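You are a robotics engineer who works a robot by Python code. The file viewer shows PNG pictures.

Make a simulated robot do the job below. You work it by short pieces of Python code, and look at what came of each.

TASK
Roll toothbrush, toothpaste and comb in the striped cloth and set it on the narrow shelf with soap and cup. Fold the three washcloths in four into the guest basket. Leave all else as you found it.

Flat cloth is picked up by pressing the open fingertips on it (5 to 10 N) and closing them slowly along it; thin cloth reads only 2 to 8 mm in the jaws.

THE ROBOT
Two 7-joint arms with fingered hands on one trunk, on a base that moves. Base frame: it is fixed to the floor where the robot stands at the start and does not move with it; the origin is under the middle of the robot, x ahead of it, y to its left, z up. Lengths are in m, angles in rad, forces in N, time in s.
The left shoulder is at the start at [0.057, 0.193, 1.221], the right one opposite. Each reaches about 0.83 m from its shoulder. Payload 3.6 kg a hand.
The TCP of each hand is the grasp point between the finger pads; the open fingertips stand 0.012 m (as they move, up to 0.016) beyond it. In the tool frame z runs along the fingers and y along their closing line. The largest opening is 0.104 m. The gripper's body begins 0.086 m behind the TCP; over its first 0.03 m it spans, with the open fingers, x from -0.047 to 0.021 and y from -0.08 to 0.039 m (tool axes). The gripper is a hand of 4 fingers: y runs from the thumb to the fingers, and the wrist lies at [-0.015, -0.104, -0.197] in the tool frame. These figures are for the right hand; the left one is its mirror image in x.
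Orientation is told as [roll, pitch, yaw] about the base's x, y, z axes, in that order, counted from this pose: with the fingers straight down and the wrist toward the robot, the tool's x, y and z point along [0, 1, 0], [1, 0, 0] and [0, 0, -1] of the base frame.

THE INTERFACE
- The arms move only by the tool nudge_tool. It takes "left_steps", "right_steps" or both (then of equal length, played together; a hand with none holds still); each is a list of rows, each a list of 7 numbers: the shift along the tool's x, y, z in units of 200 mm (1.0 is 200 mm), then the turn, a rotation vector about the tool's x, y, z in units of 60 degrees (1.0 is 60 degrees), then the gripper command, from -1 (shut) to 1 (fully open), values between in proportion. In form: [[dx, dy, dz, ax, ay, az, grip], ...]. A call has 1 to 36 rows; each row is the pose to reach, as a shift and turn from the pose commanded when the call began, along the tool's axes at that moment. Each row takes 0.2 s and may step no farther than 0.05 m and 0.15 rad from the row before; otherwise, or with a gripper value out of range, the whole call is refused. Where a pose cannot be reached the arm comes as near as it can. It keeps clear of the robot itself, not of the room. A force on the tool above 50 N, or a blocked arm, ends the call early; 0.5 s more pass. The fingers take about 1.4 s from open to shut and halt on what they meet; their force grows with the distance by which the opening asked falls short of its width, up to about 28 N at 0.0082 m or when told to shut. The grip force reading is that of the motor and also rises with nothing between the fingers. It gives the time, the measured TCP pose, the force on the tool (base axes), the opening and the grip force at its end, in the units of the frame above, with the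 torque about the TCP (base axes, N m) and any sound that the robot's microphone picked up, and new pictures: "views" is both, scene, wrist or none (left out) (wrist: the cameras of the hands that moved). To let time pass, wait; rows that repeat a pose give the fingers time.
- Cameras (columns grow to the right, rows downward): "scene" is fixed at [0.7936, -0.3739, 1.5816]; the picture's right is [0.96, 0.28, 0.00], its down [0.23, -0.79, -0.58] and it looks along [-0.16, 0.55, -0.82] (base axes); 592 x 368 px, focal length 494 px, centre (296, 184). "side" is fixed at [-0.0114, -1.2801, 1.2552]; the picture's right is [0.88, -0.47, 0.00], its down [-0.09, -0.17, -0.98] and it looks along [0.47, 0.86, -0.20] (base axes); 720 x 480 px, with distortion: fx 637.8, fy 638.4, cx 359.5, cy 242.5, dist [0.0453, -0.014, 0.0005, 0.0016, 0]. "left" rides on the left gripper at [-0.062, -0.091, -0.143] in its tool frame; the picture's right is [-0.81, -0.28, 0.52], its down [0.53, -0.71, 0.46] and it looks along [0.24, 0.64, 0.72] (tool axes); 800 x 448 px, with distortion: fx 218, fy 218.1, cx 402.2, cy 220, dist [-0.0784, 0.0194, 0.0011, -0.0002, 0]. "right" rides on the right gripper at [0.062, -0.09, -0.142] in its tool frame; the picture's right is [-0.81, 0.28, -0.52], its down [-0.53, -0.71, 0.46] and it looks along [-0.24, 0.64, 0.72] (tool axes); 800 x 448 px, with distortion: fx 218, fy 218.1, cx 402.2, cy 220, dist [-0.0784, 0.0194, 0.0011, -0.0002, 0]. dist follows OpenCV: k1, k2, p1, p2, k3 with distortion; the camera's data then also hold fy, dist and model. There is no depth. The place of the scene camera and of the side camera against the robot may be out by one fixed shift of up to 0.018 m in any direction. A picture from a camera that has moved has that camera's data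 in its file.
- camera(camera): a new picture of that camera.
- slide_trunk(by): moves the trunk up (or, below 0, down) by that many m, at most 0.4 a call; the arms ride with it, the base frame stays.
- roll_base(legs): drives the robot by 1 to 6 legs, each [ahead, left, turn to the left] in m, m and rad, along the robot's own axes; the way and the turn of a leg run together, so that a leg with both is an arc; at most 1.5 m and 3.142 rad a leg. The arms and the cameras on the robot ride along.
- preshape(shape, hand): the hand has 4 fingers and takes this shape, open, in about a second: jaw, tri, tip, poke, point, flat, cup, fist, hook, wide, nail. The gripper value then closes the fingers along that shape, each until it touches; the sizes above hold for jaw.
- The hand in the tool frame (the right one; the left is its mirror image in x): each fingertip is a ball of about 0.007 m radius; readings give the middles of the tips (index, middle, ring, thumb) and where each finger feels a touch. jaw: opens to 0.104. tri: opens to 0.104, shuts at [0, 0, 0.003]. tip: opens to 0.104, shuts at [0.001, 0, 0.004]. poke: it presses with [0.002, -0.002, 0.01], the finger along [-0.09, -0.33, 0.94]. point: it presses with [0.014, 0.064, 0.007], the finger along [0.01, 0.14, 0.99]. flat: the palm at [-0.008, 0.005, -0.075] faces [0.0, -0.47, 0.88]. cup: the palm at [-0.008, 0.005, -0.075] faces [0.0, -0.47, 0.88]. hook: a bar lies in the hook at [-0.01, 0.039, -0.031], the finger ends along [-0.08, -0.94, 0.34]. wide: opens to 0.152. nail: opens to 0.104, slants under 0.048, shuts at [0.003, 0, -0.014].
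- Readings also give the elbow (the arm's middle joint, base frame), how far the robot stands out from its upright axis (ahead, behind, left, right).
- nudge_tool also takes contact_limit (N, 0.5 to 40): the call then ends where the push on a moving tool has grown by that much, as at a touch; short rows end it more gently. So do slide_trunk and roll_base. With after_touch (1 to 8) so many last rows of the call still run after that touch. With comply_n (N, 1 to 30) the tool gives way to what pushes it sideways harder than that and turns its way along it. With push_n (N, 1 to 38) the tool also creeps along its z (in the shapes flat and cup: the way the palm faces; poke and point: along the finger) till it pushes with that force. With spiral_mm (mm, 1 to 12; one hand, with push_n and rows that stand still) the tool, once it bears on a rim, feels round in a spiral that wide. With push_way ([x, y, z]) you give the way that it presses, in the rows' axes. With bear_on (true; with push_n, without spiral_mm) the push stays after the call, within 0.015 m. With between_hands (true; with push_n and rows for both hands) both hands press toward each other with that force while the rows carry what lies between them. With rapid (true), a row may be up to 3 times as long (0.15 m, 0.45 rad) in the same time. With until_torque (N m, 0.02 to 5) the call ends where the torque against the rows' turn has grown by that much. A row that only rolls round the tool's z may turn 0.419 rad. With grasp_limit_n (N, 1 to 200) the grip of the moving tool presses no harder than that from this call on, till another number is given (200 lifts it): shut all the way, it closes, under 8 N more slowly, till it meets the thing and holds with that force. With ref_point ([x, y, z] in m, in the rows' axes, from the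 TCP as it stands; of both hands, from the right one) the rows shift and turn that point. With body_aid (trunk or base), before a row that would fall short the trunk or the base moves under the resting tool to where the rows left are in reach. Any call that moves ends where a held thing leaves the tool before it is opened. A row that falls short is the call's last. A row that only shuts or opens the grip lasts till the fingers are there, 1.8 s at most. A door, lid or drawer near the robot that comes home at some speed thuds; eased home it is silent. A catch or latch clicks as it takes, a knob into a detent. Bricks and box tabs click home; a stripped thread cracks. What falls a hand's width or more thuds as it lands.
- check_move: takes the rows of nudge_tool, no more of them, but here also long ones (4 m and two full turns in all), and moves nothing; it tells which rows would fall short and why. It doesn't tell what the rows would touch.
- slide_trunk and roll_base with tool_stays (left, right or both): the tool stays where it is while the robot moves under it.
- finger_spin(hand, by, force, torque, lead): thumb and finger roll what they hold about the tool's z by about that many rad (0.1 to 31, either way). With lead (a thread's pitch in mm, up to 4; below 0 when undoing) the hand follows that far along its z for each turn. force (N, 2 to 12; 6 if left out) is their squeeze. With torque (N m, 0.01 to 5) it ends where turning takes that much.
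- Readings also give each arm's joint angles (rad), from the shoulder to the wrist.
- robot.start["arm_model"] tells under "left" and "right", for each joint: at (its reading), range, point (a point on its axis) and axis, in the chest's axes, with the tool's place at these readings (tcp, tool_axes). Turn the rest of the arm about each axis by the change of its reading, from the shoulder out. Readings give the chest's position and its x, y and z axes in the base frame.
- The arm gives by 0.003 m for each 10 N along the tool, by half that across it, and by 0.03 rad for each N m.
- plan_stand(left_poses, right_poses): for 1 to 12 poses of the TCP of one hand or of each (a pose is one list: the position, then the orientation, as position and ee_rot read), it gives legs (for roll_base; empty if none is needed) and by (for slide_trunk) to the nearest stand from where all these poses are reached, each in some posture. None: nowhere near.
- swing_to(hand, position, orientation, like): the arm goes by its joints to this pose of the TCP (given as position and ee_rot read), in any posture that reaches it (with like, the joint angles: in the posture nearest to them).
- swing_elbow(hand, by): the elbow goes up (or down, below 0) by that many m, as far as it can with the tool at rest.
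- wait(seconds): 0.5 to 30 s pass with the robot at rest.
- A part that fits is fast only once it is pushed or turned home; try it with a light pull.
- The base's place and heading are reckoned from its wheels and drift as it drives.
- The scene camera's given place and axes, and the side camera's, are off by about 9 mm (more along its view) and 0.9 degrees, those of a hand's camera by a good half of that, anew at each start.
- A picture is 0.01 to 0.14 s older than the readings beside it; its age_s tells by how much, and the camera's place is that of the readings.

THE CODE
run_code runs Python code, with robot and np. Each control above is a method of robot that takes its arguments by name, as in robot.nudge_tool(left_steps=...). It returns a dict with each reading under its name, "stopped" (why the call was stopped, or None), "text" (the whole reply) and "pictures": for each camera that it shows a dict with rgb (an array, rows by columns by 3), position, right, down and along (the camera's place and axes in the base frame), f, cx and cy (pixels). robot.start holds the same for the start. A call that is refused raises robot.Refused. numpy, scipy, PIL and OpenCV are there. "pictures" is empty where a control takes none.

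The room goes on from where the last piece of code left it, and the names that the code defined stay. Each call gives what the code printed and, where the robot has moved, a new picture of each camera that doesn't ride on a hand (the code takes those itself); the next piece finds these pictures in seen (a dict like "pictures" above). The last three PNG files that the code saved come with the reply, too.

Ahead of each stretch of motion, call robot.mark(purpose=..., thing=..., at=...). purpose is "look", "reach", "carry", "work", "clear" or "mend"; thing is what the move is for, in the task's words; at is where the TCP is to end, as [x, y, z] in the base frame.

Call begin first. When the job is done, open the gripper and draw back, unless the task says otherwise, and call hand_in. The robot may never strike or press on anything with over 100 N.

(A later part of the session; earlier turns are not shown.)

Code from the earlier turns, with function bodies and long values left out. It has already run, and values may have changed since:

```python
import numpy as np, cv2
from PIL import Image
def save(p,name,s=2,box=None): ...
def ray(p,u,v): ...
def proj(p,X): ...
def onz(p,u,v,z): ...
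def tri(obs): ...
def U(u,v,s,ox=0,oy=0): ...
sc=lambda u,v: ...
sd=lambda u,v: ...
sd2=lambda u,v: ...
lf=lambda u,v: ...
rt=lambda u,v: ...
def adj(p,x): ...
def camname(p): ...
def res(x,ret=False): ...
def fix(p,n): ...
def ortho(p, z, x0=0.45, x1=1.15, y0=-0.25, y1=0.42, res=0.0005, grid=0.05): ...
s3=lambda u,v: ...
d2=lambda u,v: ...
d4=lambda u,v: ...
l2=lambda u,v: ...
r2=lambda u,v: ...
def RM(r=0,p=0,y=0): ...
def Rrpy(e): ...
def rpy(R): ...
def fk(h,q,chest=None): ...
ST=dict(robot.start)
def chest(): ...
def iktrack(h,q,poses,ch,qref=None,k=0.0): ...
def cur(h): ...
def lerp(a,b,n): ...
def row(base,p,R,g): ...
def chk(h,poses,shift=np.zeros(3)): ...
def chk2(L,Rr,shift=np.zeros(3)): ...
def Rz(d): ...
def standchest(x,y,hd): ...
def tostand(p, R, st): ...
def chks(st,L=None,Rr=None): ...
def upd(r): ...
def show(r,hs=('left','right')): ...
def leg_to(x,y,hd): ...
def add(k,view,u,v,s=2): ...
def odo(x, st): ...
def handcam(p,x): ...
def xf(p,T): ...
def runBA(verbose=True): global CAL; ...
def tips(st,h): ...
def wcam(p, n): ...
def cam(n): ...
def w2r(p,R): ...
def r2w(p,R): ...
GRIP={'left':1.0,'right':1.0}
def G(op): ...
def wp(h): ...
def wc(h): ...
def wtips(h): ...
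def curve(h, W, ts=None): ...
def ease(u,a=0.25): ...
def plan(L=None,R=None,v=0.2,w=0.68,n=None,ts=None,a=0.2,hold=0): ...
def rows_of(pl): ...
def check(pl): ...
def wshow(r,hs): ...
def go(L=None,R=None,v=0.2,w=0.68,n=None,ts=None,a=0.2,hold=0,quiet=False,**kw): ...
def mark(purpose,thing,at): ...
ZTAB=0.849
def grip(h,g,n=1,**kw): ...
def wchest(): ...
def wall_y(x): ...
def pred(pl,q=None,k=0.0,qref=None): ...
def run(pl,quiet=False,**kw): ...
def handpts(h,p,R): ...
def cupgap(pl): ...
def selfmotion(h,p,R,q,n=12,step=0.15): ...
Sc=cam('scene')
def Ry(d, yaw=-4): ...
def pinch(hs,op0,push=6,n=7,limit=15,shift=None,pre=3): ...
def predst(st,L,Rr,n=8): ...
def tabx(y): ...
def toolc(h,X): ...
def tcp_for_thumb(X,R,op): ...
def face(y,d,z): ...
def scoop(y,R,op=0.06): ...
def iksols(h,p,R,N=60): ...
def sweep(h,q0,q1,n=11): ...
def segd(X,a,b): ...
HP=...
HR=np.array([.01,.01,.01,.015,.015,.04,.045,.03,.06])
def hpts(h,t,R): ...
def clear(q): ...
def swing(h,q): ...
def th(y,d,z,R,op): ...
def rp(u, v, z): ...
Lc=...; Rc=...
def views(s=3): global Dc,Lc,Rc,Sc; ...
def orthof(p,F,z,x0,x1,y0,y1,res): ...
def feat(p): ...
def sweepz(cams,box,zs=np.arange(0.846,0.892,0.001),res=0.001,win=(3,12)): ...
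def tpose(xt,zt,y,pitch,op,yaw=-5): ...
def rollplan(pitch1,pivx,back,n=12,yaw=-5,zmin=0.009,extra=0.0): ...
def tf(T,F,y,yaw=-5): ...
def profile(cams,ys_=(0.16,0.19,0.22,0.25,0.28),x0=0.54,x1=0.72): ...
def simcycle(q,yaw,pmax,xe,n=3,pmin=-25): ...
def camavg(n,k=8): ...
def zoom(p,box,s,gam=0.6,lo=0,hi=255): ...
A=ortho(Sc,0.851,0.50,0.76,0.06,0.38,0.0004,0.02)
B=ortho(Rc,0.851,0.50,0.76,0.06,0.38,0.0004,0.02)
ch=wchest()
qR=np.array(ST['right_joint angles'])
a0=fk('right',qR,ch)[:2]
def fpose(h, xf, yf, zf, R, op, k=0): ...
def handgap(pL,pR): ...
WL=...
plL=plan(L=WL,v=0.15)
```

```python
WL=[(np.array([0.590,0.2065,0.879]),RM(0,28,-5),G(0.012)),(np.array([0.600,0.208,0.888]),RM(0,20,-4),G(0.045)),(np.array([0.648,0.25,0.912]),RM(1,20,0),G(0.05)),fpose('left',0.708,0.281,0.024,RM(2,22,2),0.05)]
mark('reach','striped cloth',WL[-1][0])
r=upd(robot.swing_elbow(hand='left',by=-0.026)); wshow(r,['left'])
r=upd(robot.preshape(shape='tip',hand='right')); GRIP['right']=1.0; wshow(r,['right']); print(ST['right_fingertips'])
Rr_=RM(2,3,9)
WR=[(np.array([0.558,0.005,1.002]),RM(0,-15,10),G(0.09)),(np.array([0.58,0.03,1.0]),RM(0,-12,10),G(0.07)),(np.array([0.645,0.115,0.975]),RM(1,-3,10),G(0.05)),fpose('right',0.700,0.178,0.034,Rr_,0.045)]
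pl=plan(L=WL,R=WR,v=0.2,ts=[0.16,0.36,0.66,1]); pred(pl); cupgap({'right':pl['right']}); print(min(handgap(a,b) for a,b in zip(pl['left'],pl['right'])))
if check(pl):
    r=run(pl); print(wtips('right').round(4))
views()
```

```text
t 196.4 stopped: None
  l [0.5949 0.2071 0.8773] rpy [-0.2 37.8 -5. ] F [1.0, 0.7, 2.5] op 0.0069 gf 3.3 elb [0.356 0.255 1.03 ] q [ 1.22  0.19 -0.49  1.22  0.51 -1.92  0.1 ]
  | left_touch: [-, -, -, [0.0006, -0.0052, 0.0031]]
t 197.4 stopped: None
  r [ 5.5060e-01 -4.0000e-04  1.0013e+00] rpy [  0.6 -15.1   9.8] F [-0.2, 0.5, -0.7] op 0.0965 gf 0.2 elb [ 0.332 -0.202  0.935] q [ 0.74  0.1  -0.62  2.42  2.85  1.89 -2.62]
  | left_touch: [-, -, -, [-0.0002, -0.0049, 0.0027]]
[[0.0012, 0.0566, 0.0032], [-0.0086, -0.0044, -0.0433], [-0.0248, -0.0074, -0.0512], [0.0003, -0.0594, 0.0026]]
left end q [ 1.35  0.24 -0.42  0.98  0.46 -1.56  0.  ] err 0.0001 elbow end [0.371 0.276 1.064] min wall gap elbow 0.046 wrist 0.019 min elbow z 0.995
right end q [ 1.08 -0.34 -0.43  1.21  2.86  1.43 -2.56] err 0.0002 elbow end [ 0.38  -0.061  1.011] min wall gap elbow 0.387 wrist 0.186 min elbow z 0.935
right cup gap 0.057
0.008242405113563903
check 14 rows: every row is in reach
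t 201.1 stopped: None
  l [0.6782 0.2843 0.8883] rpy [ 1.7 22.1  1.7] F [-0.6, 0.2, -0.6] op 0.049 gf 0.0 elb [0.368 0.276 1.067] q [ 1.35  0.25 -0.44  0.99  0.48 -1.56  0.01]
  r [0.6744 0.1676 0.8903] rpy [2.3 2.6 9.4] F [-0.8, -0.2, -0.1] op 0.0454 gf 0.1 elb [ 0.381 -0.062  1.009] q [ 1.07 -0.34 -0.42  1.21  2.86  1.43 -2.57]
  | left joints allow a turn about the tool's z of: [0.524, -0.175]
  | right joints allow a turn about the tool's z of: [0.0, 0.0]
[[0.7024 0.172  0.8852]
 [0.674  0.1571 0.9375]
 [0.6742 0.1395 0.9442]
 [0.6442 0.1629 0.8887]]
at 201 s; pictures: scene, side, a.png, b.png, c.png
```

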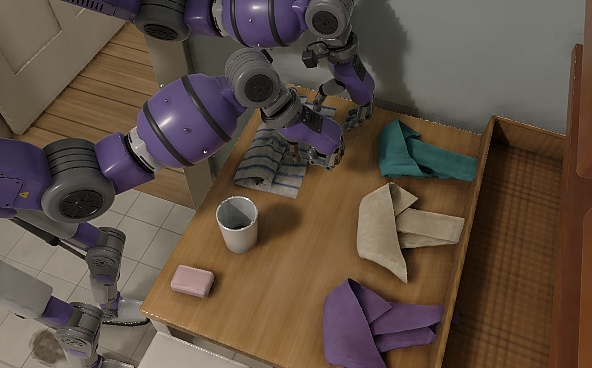

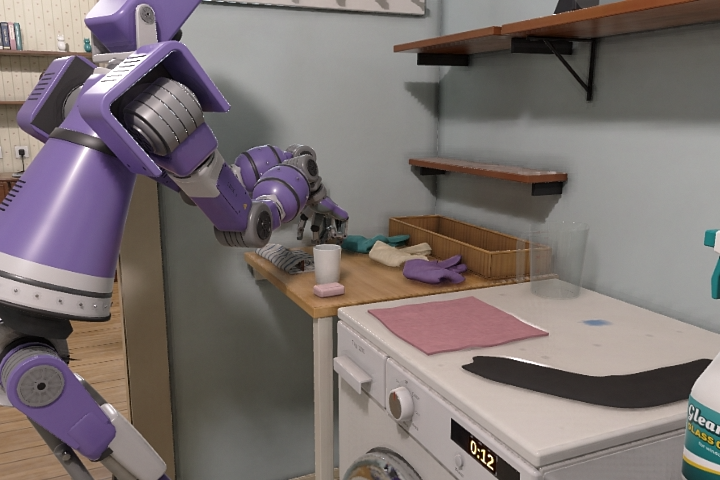

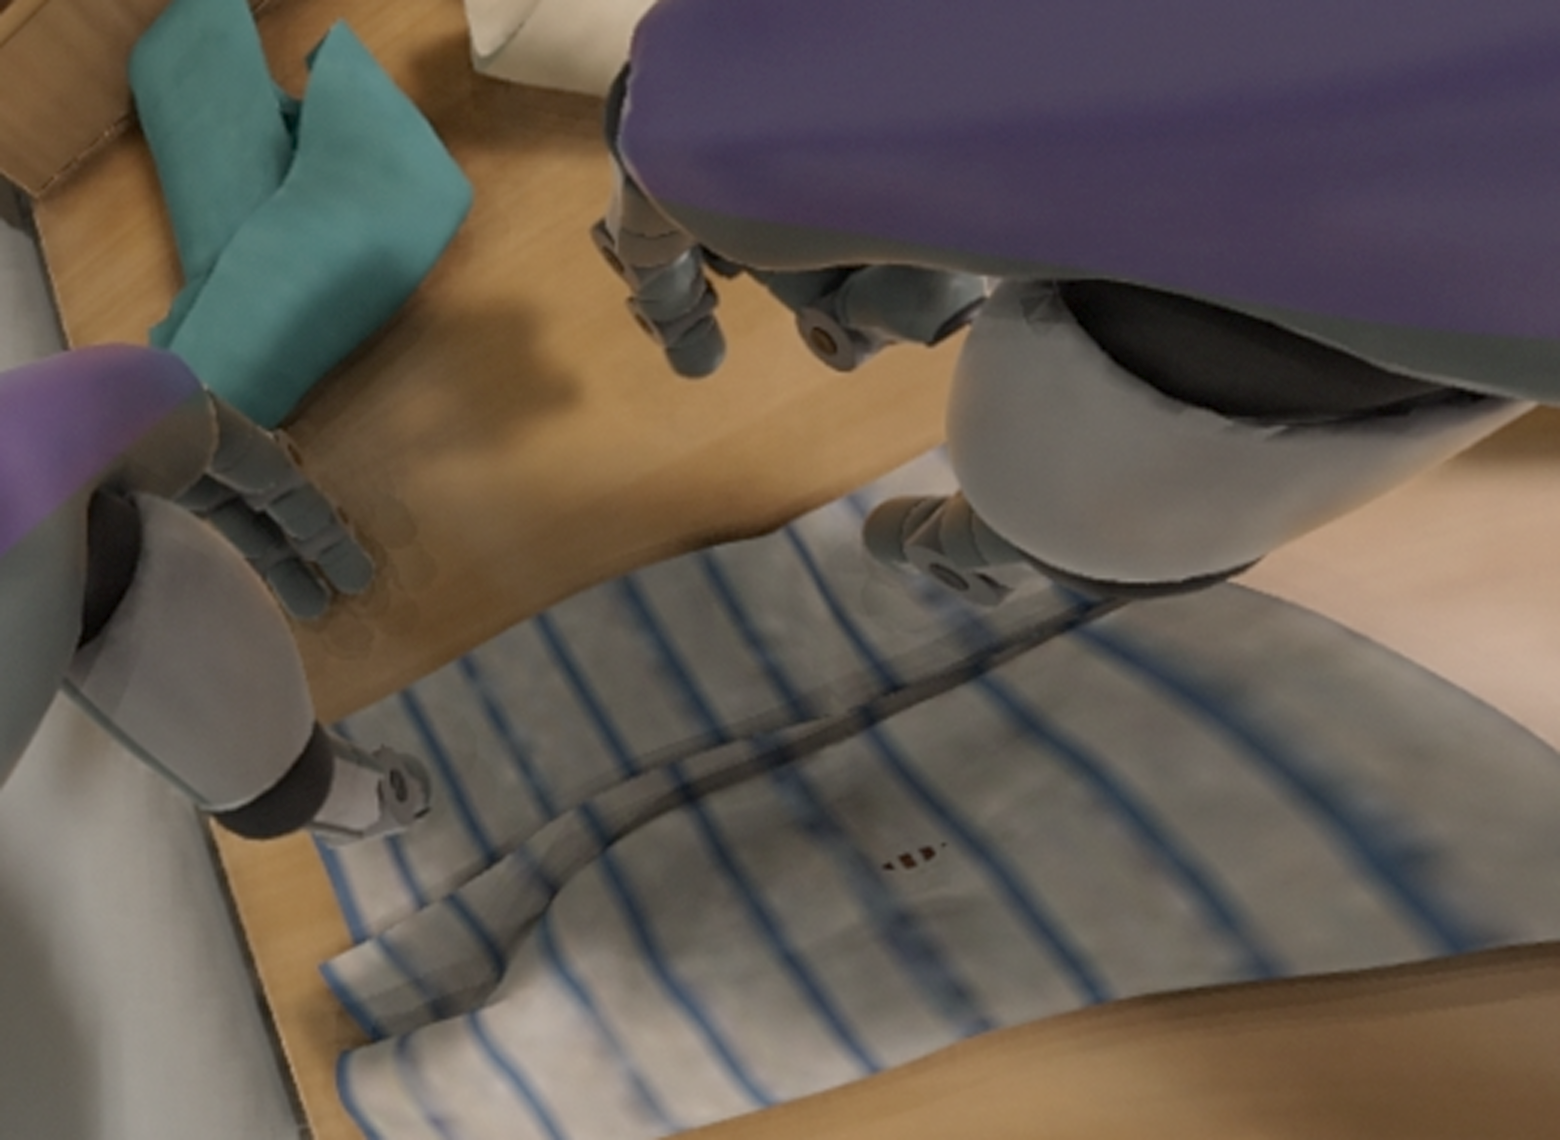

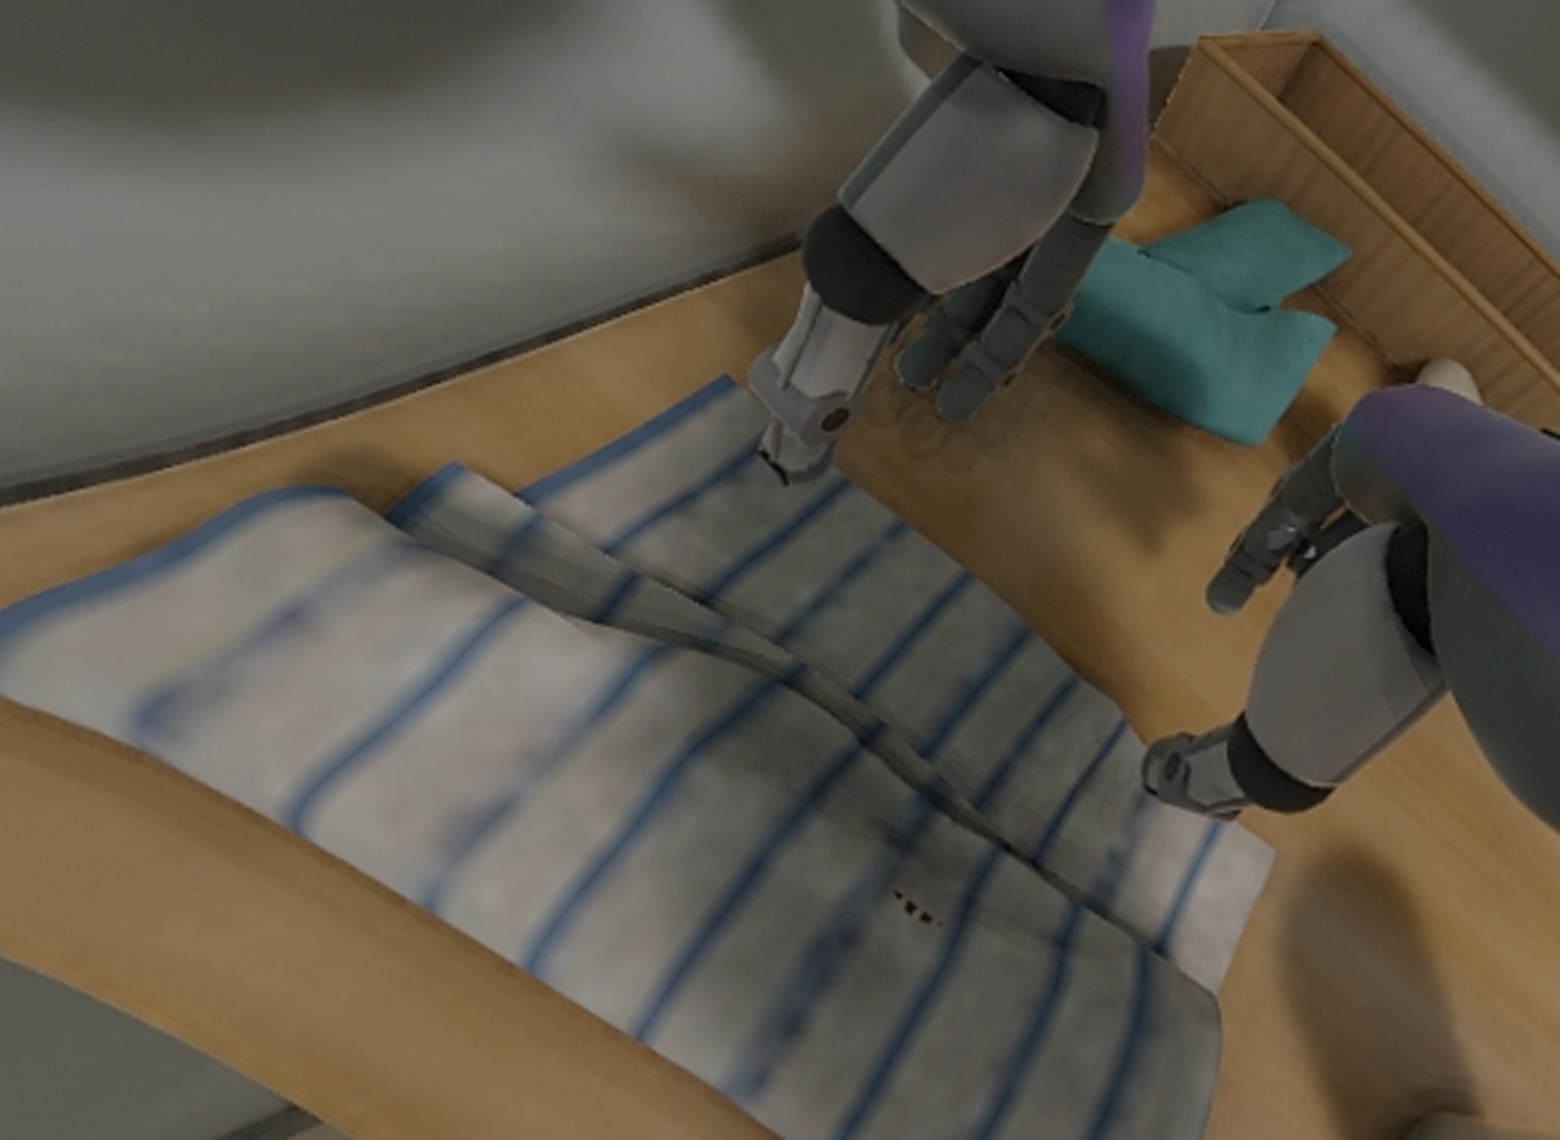

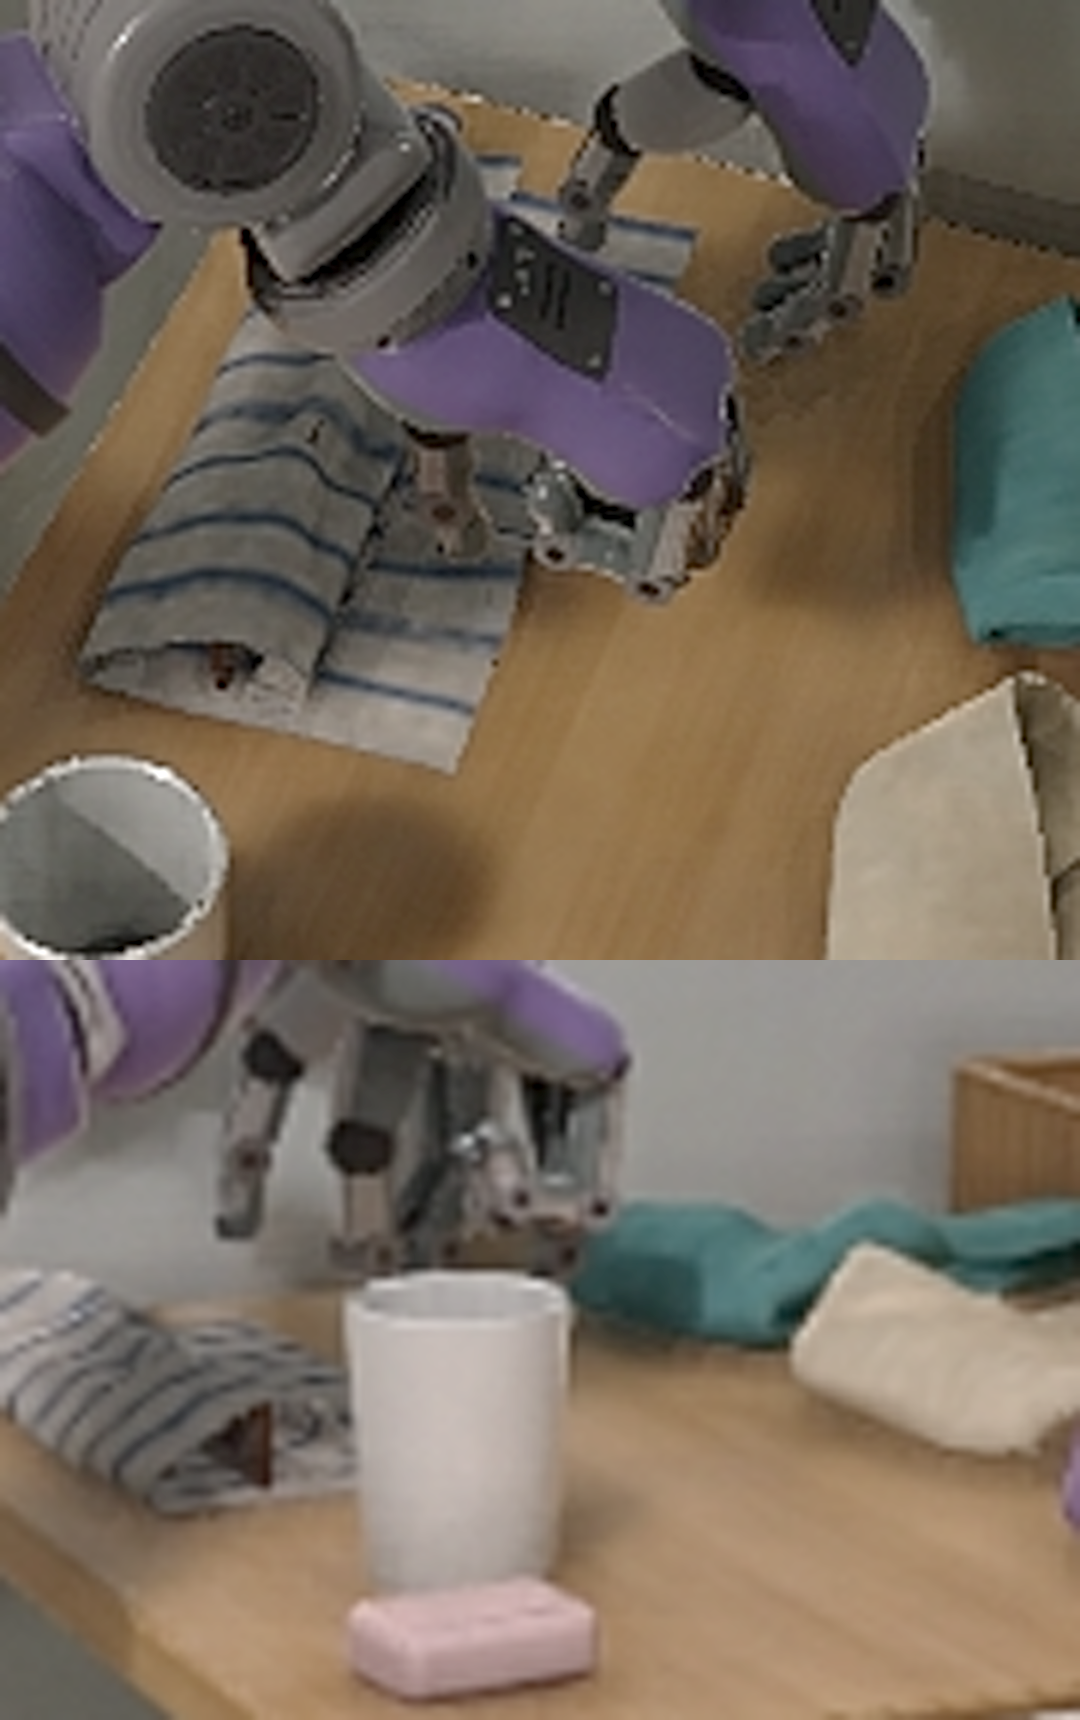

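```python
def LR(l,r): 
    X,e=tri([(Lc,*U(*l,3,280,40)),(Rc,*U(*r,3,0,40))]); return np.r_[X[:2],X[2]-ZTAB].round(4),e
for n_,l,r_ in [(3,(790,526),(1122,712)),(4,(702,553),(1075,680)),(5,(625,577),(1032,628)),(6,(538,615),(972,570)),(7,(463,660),(905,520)),(8,(402,692),(850,480)),('tuck corner',(320,968),(458,462)),('tuck6',(672,762),(803,667)),('teeth',(912,858),(912,908)),('rtip',(696,345),(1229,592)),('ltip',(350,570),(957,400))]:
    print(n_,*LR(l,r_))
print((wtips('right')-[0,0,ZTAB]).round(4)); print((wtips('left')-[0,0,ZTAB]).round(4))
```

```text
3 [0.6583 0.177  0.0188] [1.2, 1.2]
4 [0.6646 0.1938 0.0018] [0.3, 0.3]
5 [0.6691 0.2148 0.0033] [0.4, 0.4]
6 [0.6718 0.241  0.0045] [0.7, 0.7]
7 [0.671  0.2669 0.0052] [0.9, 0.9]
8 [0.6719 0.2894 0.0019] [1.4, 1.4]
tuck corner [0.6089 0.3528 0.0055] [1.4, 1.4]
tuck6 [0.619  0.2394 0.0283] [11.3, 11.3]
teeth [0.5877 0.1968 0.0312] [0.2, 0.2]
rtip [0.7056 0.1721 0.0346] [0.2, 0.2]
ltip [0.7096 0.2816 0.019 ] [0.9, 0.9]
[[0.7024 0.172  0.0362]
 [0.674  0.1571 0.0885]
 [0.6742 0.1395 0.0952]
 [0.6442 0.1629 0.0397]]
[[0.7065 0.2796 0.0234]
 [0.7064 0.2958 0.0236]
 [0.7069 0.3132 0.0282]
 [0.647  0.284  0.049 ]]
at 201 s; pictures: none, as the robot has not moved
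```

```python
La=camavg('left',3); Ra=camavg('right',3); Sa=camavg('scene',3)
ims=[ortho(p,0.851,0.60,0.71,0.09,0.35,0.0002,0.01) for p in (La,Ra,Sa)]
Image.fromarray((255*np.clip(np.vstack(ims)/200.,0,1)).astype('u1')).save('a.png'); print(La['position'],Ra['position'])
```

```text
code5:14: RuntimeWarning: invalid value encountered in power
  im=(255*(im/255.)**0.75).astype('u1')
code5:14: RuntimeWarning: invalid value encountered in cast
  im=(255*(im/255.)**0.75).astype('u1')
[0.64989227 0.22062043 1.0484847 ] [0.57806201 0.2117055  1.0472205 ]
at 201 s; pictures: a.png
```

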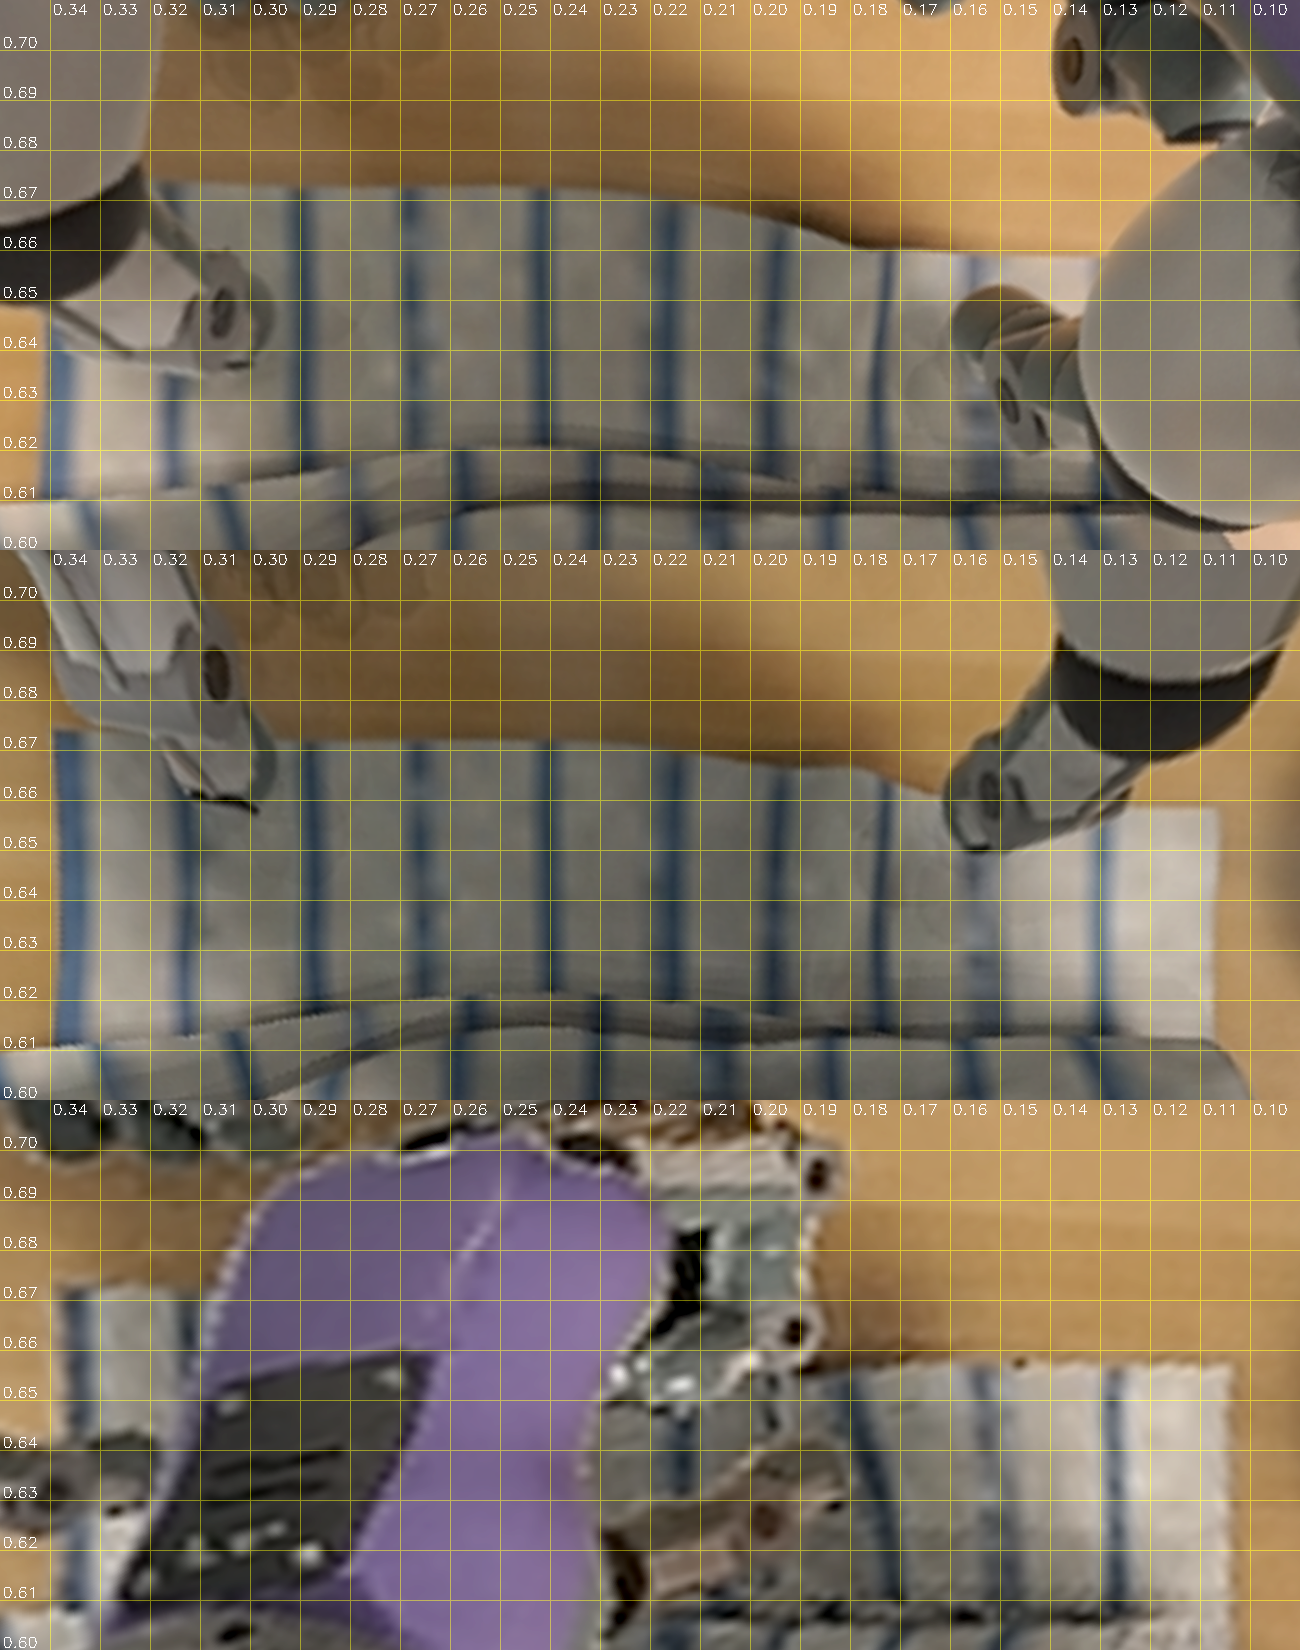

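```python
def ipose(xf,yf,zf,R,op,h='right'):
    tl=np.array([0.0012*(1 if h=='right' else -1),op/2+0.0062,0.004]); return (np.array([xf,yf,ZTAB+zf])-R@tl,R,G(op))
print(ST['right_fingertips'])
Rr_=RM(1,8,11)
WR=[ipose(0.683,0.181,0.0105,Rr_,0.040),ipose(0.668,0.181,0.0098,Rr_,0.026),ipose(0.655,0.181,0.0105,Rr_,0.011),ipose(0.650,0.181,0.015,RM(1,6,11),0.0)]
pl=plan(R=WR,n=12,ts=np.array([4,7,10,12])/12,a=0.1); pred(pl); print(min(handgap(wc('left'),b) for b in pl['right']))
if check(pl):
    mark('reach','striped cloth',WR[-1][0])
    pl['right']+=[pl['right'][-1]]
    r=run(pl,grasp_limit_n=8); print((wtips('right')-[0,0,ZTAB]).round(4))
views()
```

```text
[[-0.0004, 0.0285, 0.0038], [-0.0084, -0.0042, -0.0474], [-0.0255, -0.0072, -0.0547], [0.0002, -0.0305, 0.003]]
right end q [ 1.03 -0.39 -0.42  1.19  2.83  1.44 -2.59] err 0.0001 elbow end [ 0.364 -0.051  1.007] min wall gap elbow 0.375 wrist 0.173 min elbow z 1.007
0.0077316562680788264
check 12 rows: every row is in reach
t 204.1 stopped: None
  r [0.6427 0.1793 0.8686] rpy [ 1.5  5.8 10.9] F [0.5, -0.6, 0.7] op 0.0 gf 7.2 elb [ 0.37  -0.058  1.004] q [ 1.03 -0.36 -0.46  1.21  2.86  1.45 -2.56]
  | right joints allow a turn about the tool's z of: [0.0, 0.0]
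[[0.6495 0.1815 0.0136]
 [0.6452 0.1699 0.0669]
 [0.6461 0.1532 0.0758]
 [0.6359 0.1784 0.0153]]
at 205 s; pictures: scene, side, a.png, b.png, c.png
```

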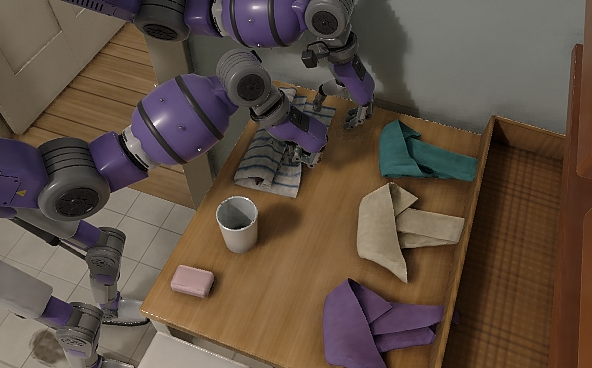

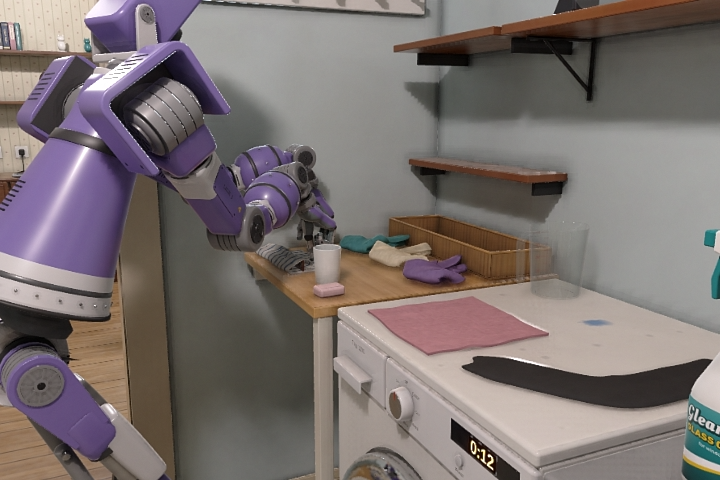

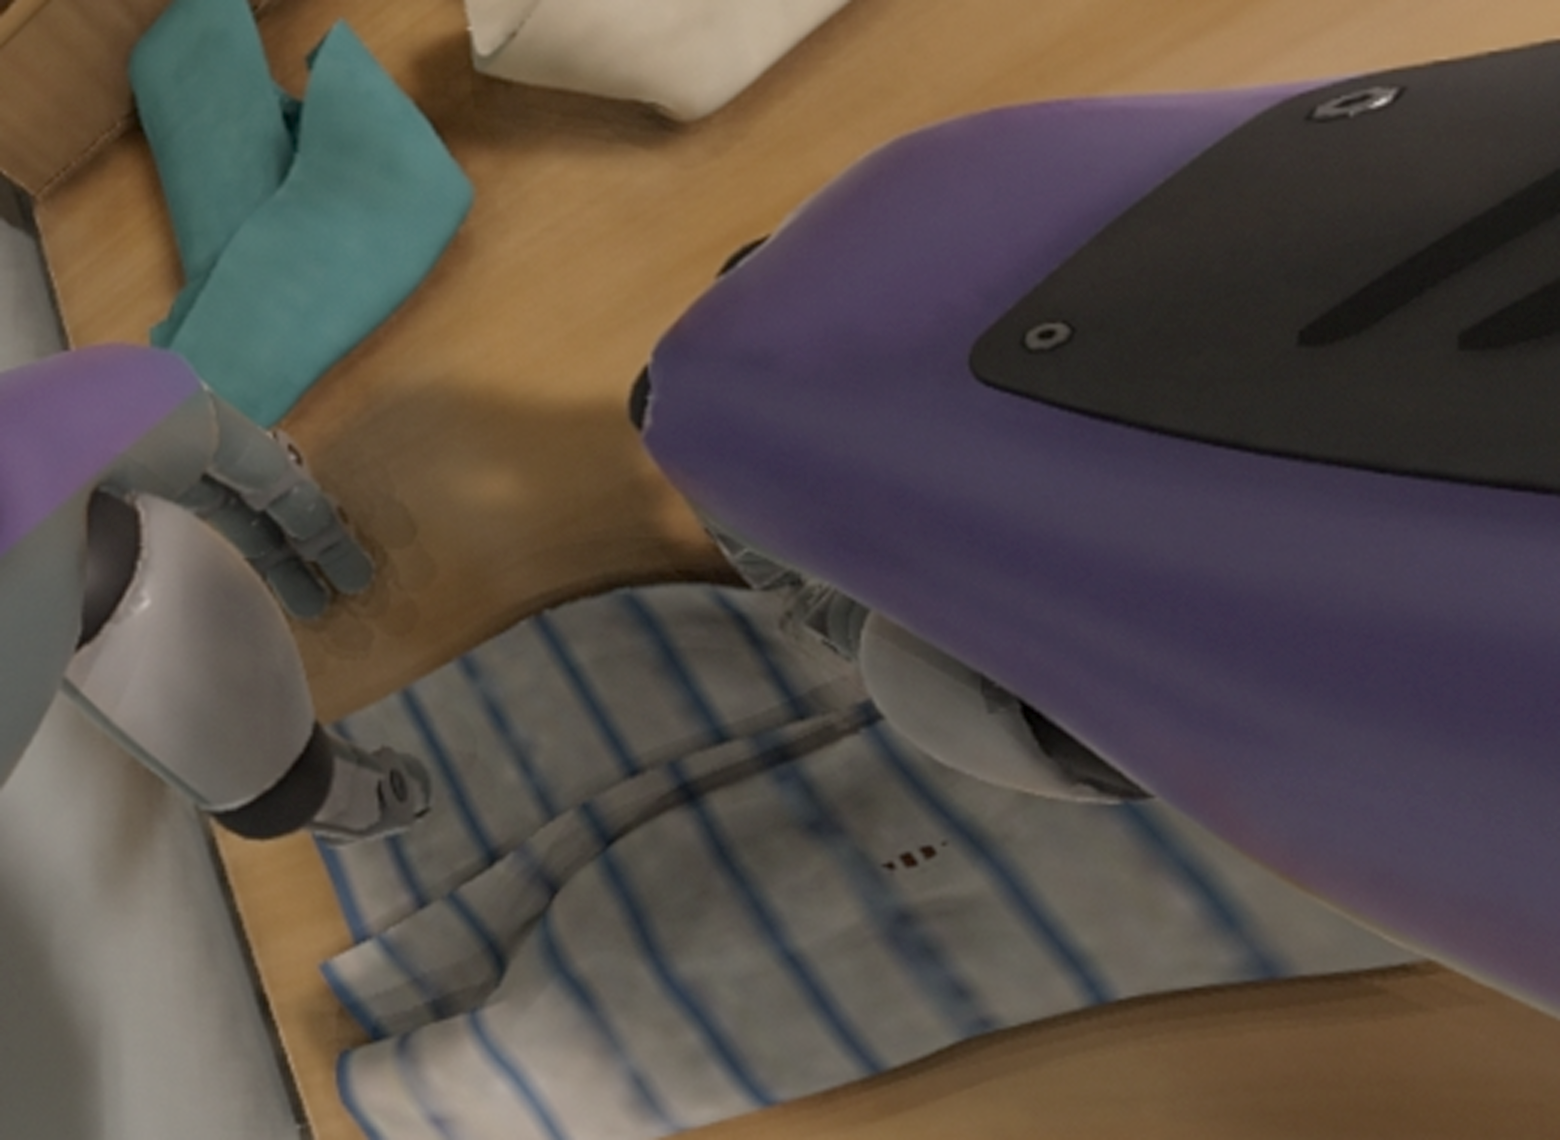

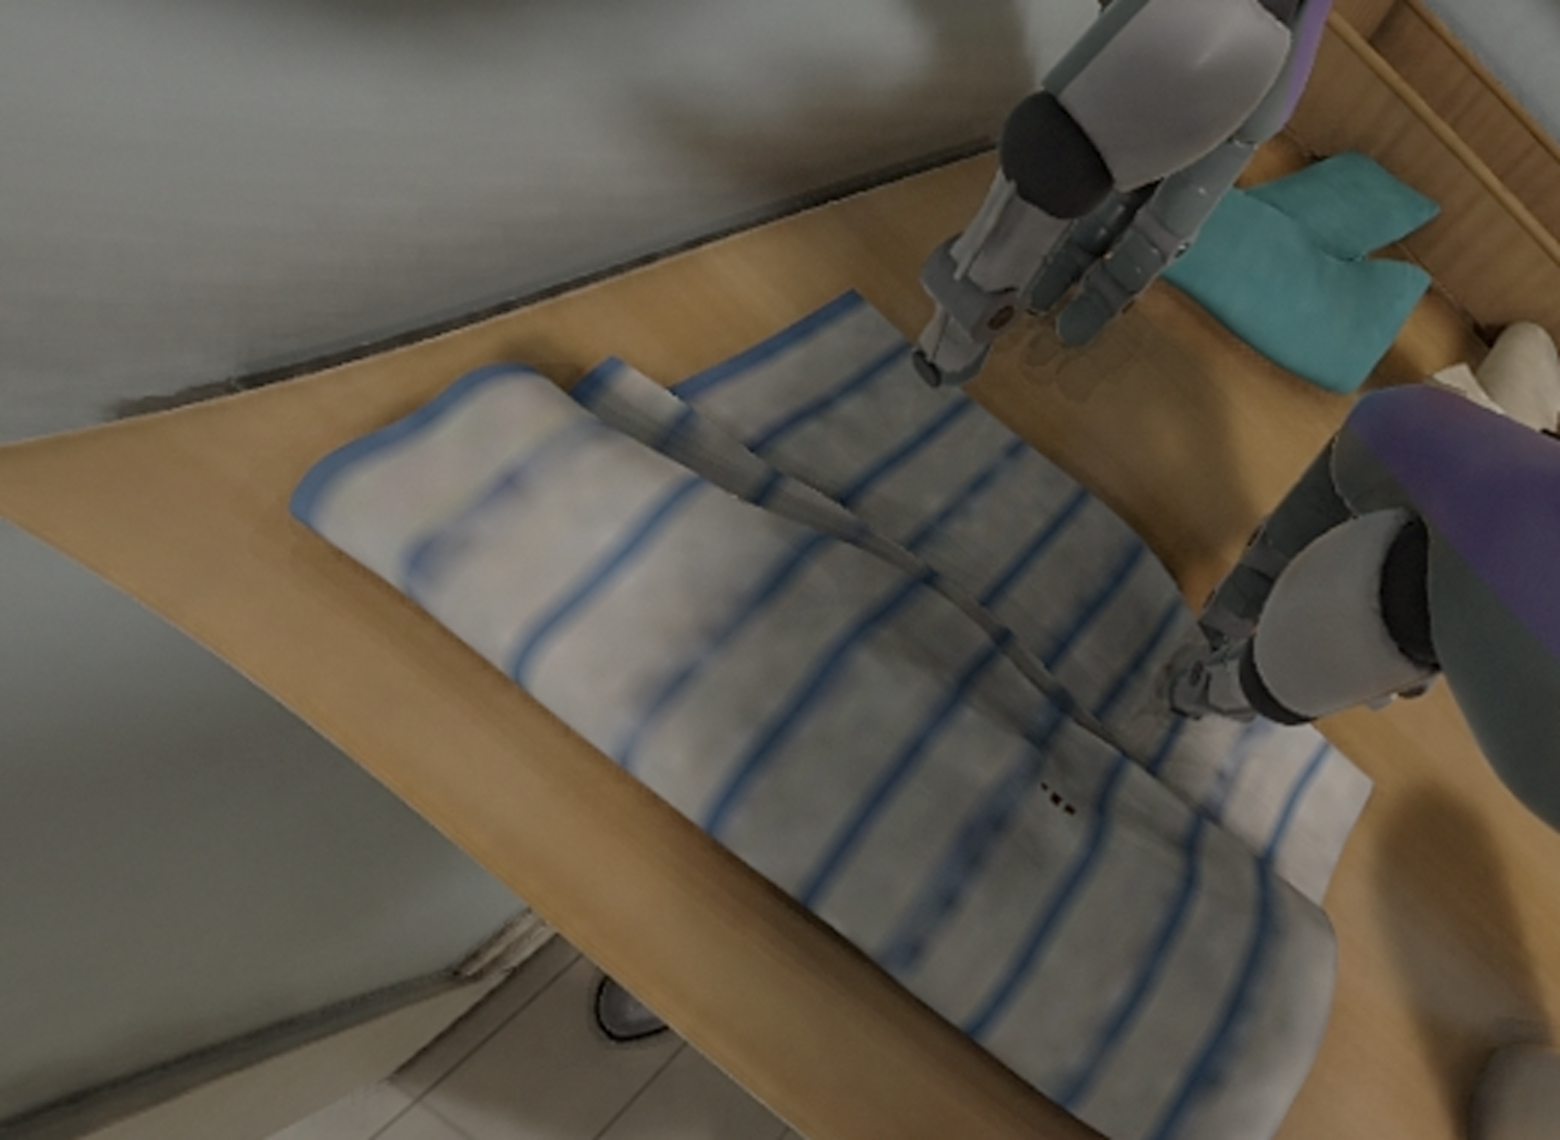

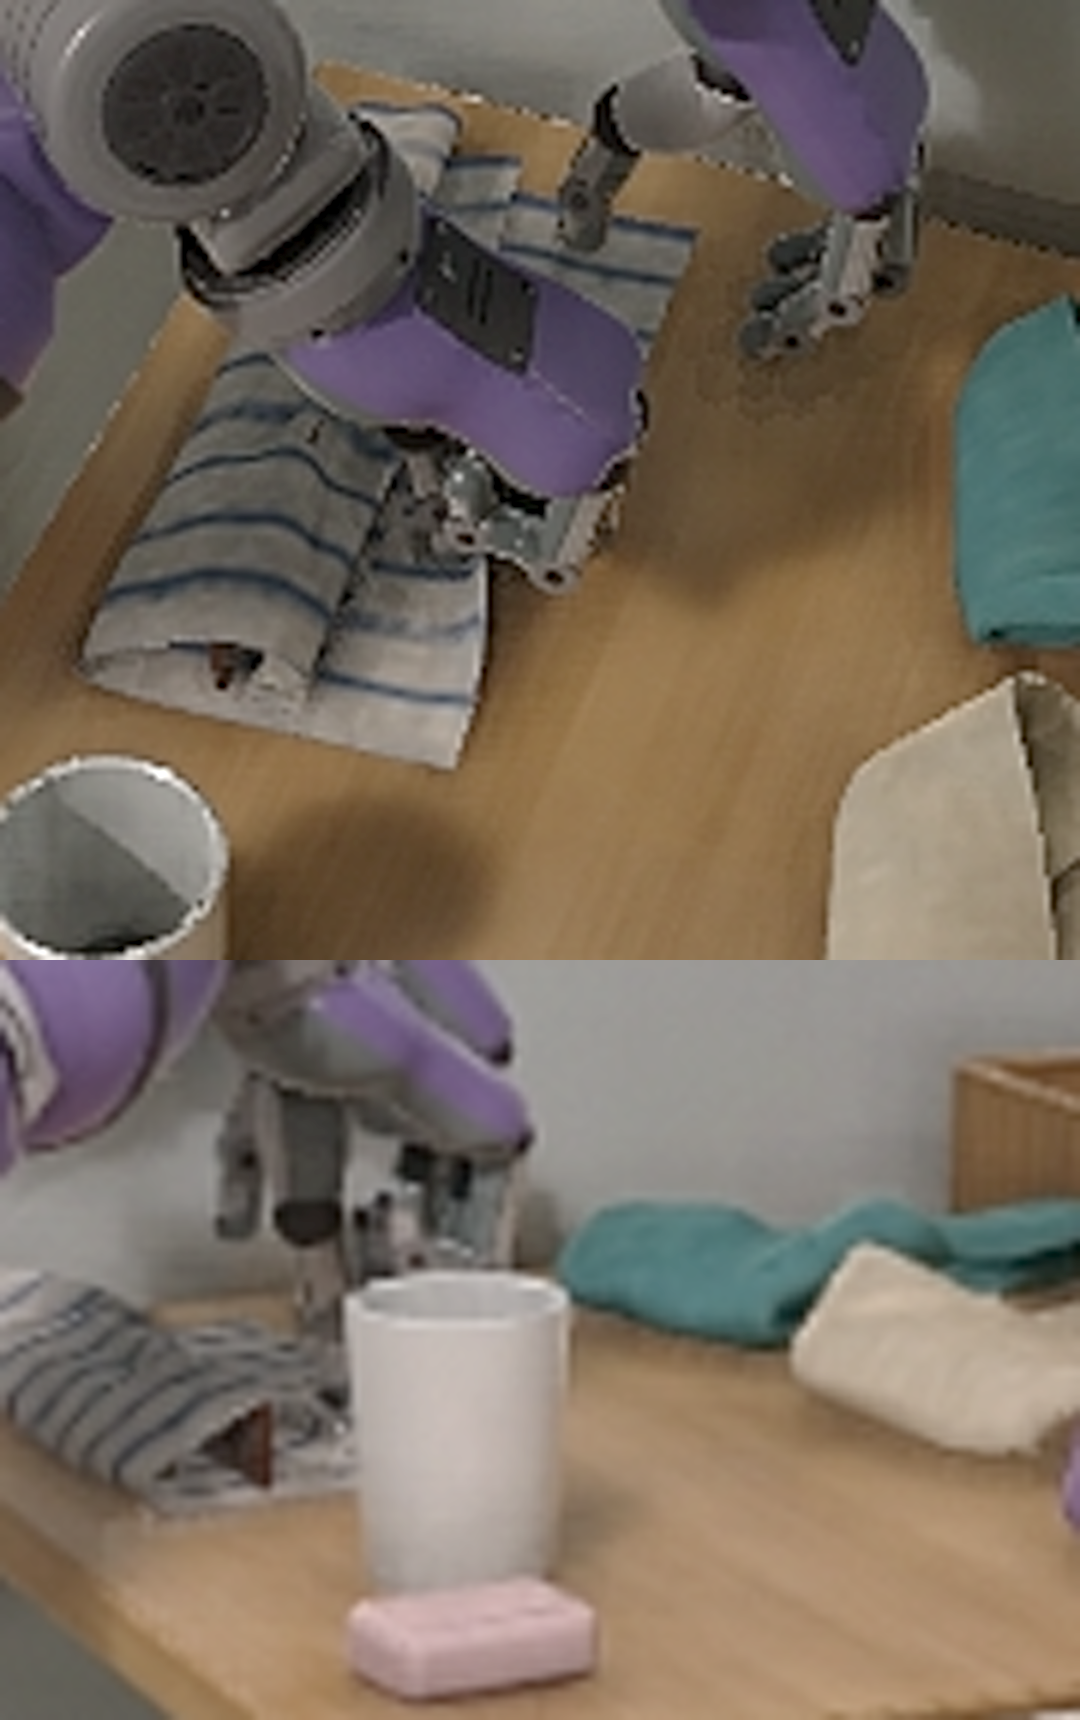

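```python
WR=[(np.array([0.638,0.179,0.884]),RM(1,0,11),-1),(np.array([0.626,0.178,0.900]),RM(1,-10,11),-1)]
WL=[fpose('left',0.702,0.278,0.018,RM(2,23,2),0.05),fpose('left',0.692,0.270,0.0125,RM(2,25,2),0.045)]
pl=plan(L=WL,R=WR,v=0.06); pred(pl); print(min(handgap(a,b) for a,b in zip(pl['left'],pl['right'])))
if check(pl):
    mark('work','striped cloth',WR[-1][0]); r=run(pl); print((wtips('left')-[0,0,ZTAB]).round(4))
views()
```

```text
left end q [ 1.33  0.24 -0.46  0.99  0.48 -1.59  0.04] err 0.0001 elbow end [0.369 0.275 1.06 ] min wall gap elbow 0.048 wrist 0.021 min elbow z 1.060
right end q [ 0.85 -0.3  -0.63  1.52  2.68  1.39 -2.49] err 0.0000 elbow end [ 0.331 -0.08   0.969] min wall gap elbow 0.386 wrist 0.176 min elbow z 0.969
0.011948163416125916
check 4 rows: every row is in reach
t 209.3 stopped: None
  l [0.6661 0.2759 0.8786] rpy [ 1.8 24.9  2.1] F [0.9, 0.8, 0.0] op 0.0454 gf 0.1 elb [0.371 0.275 1.059] q [ 1.33  0.24 -0.45  1.    0.48 -1.6   0.04]
  r [0.6259 0.1777 0.8991] rpy [  1.2 -10.4  11. ] F [0.5, -0.1, 0.4] op 0.0 gf 8.4 elb [ 0.358 -0.105  0.972] q [ 0.93 -0.19 -0.76  1.53  2.8   1.44 -2.35]
  | left joints allow a turn about the tool's z of: [0.524, -0.175]
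  | right joints allow a turn about the tool's z of: [0.0, -0.175]
[[0.6908 0.2709 0.0135]
 [0.6916 0.2883 0.014 ]
 [0.6923 0.3045 0.0176]
 [0.638  0.2754 0.04  ]]
at 210 s; pictures: scene, side, a.png, b.png, c.png
```

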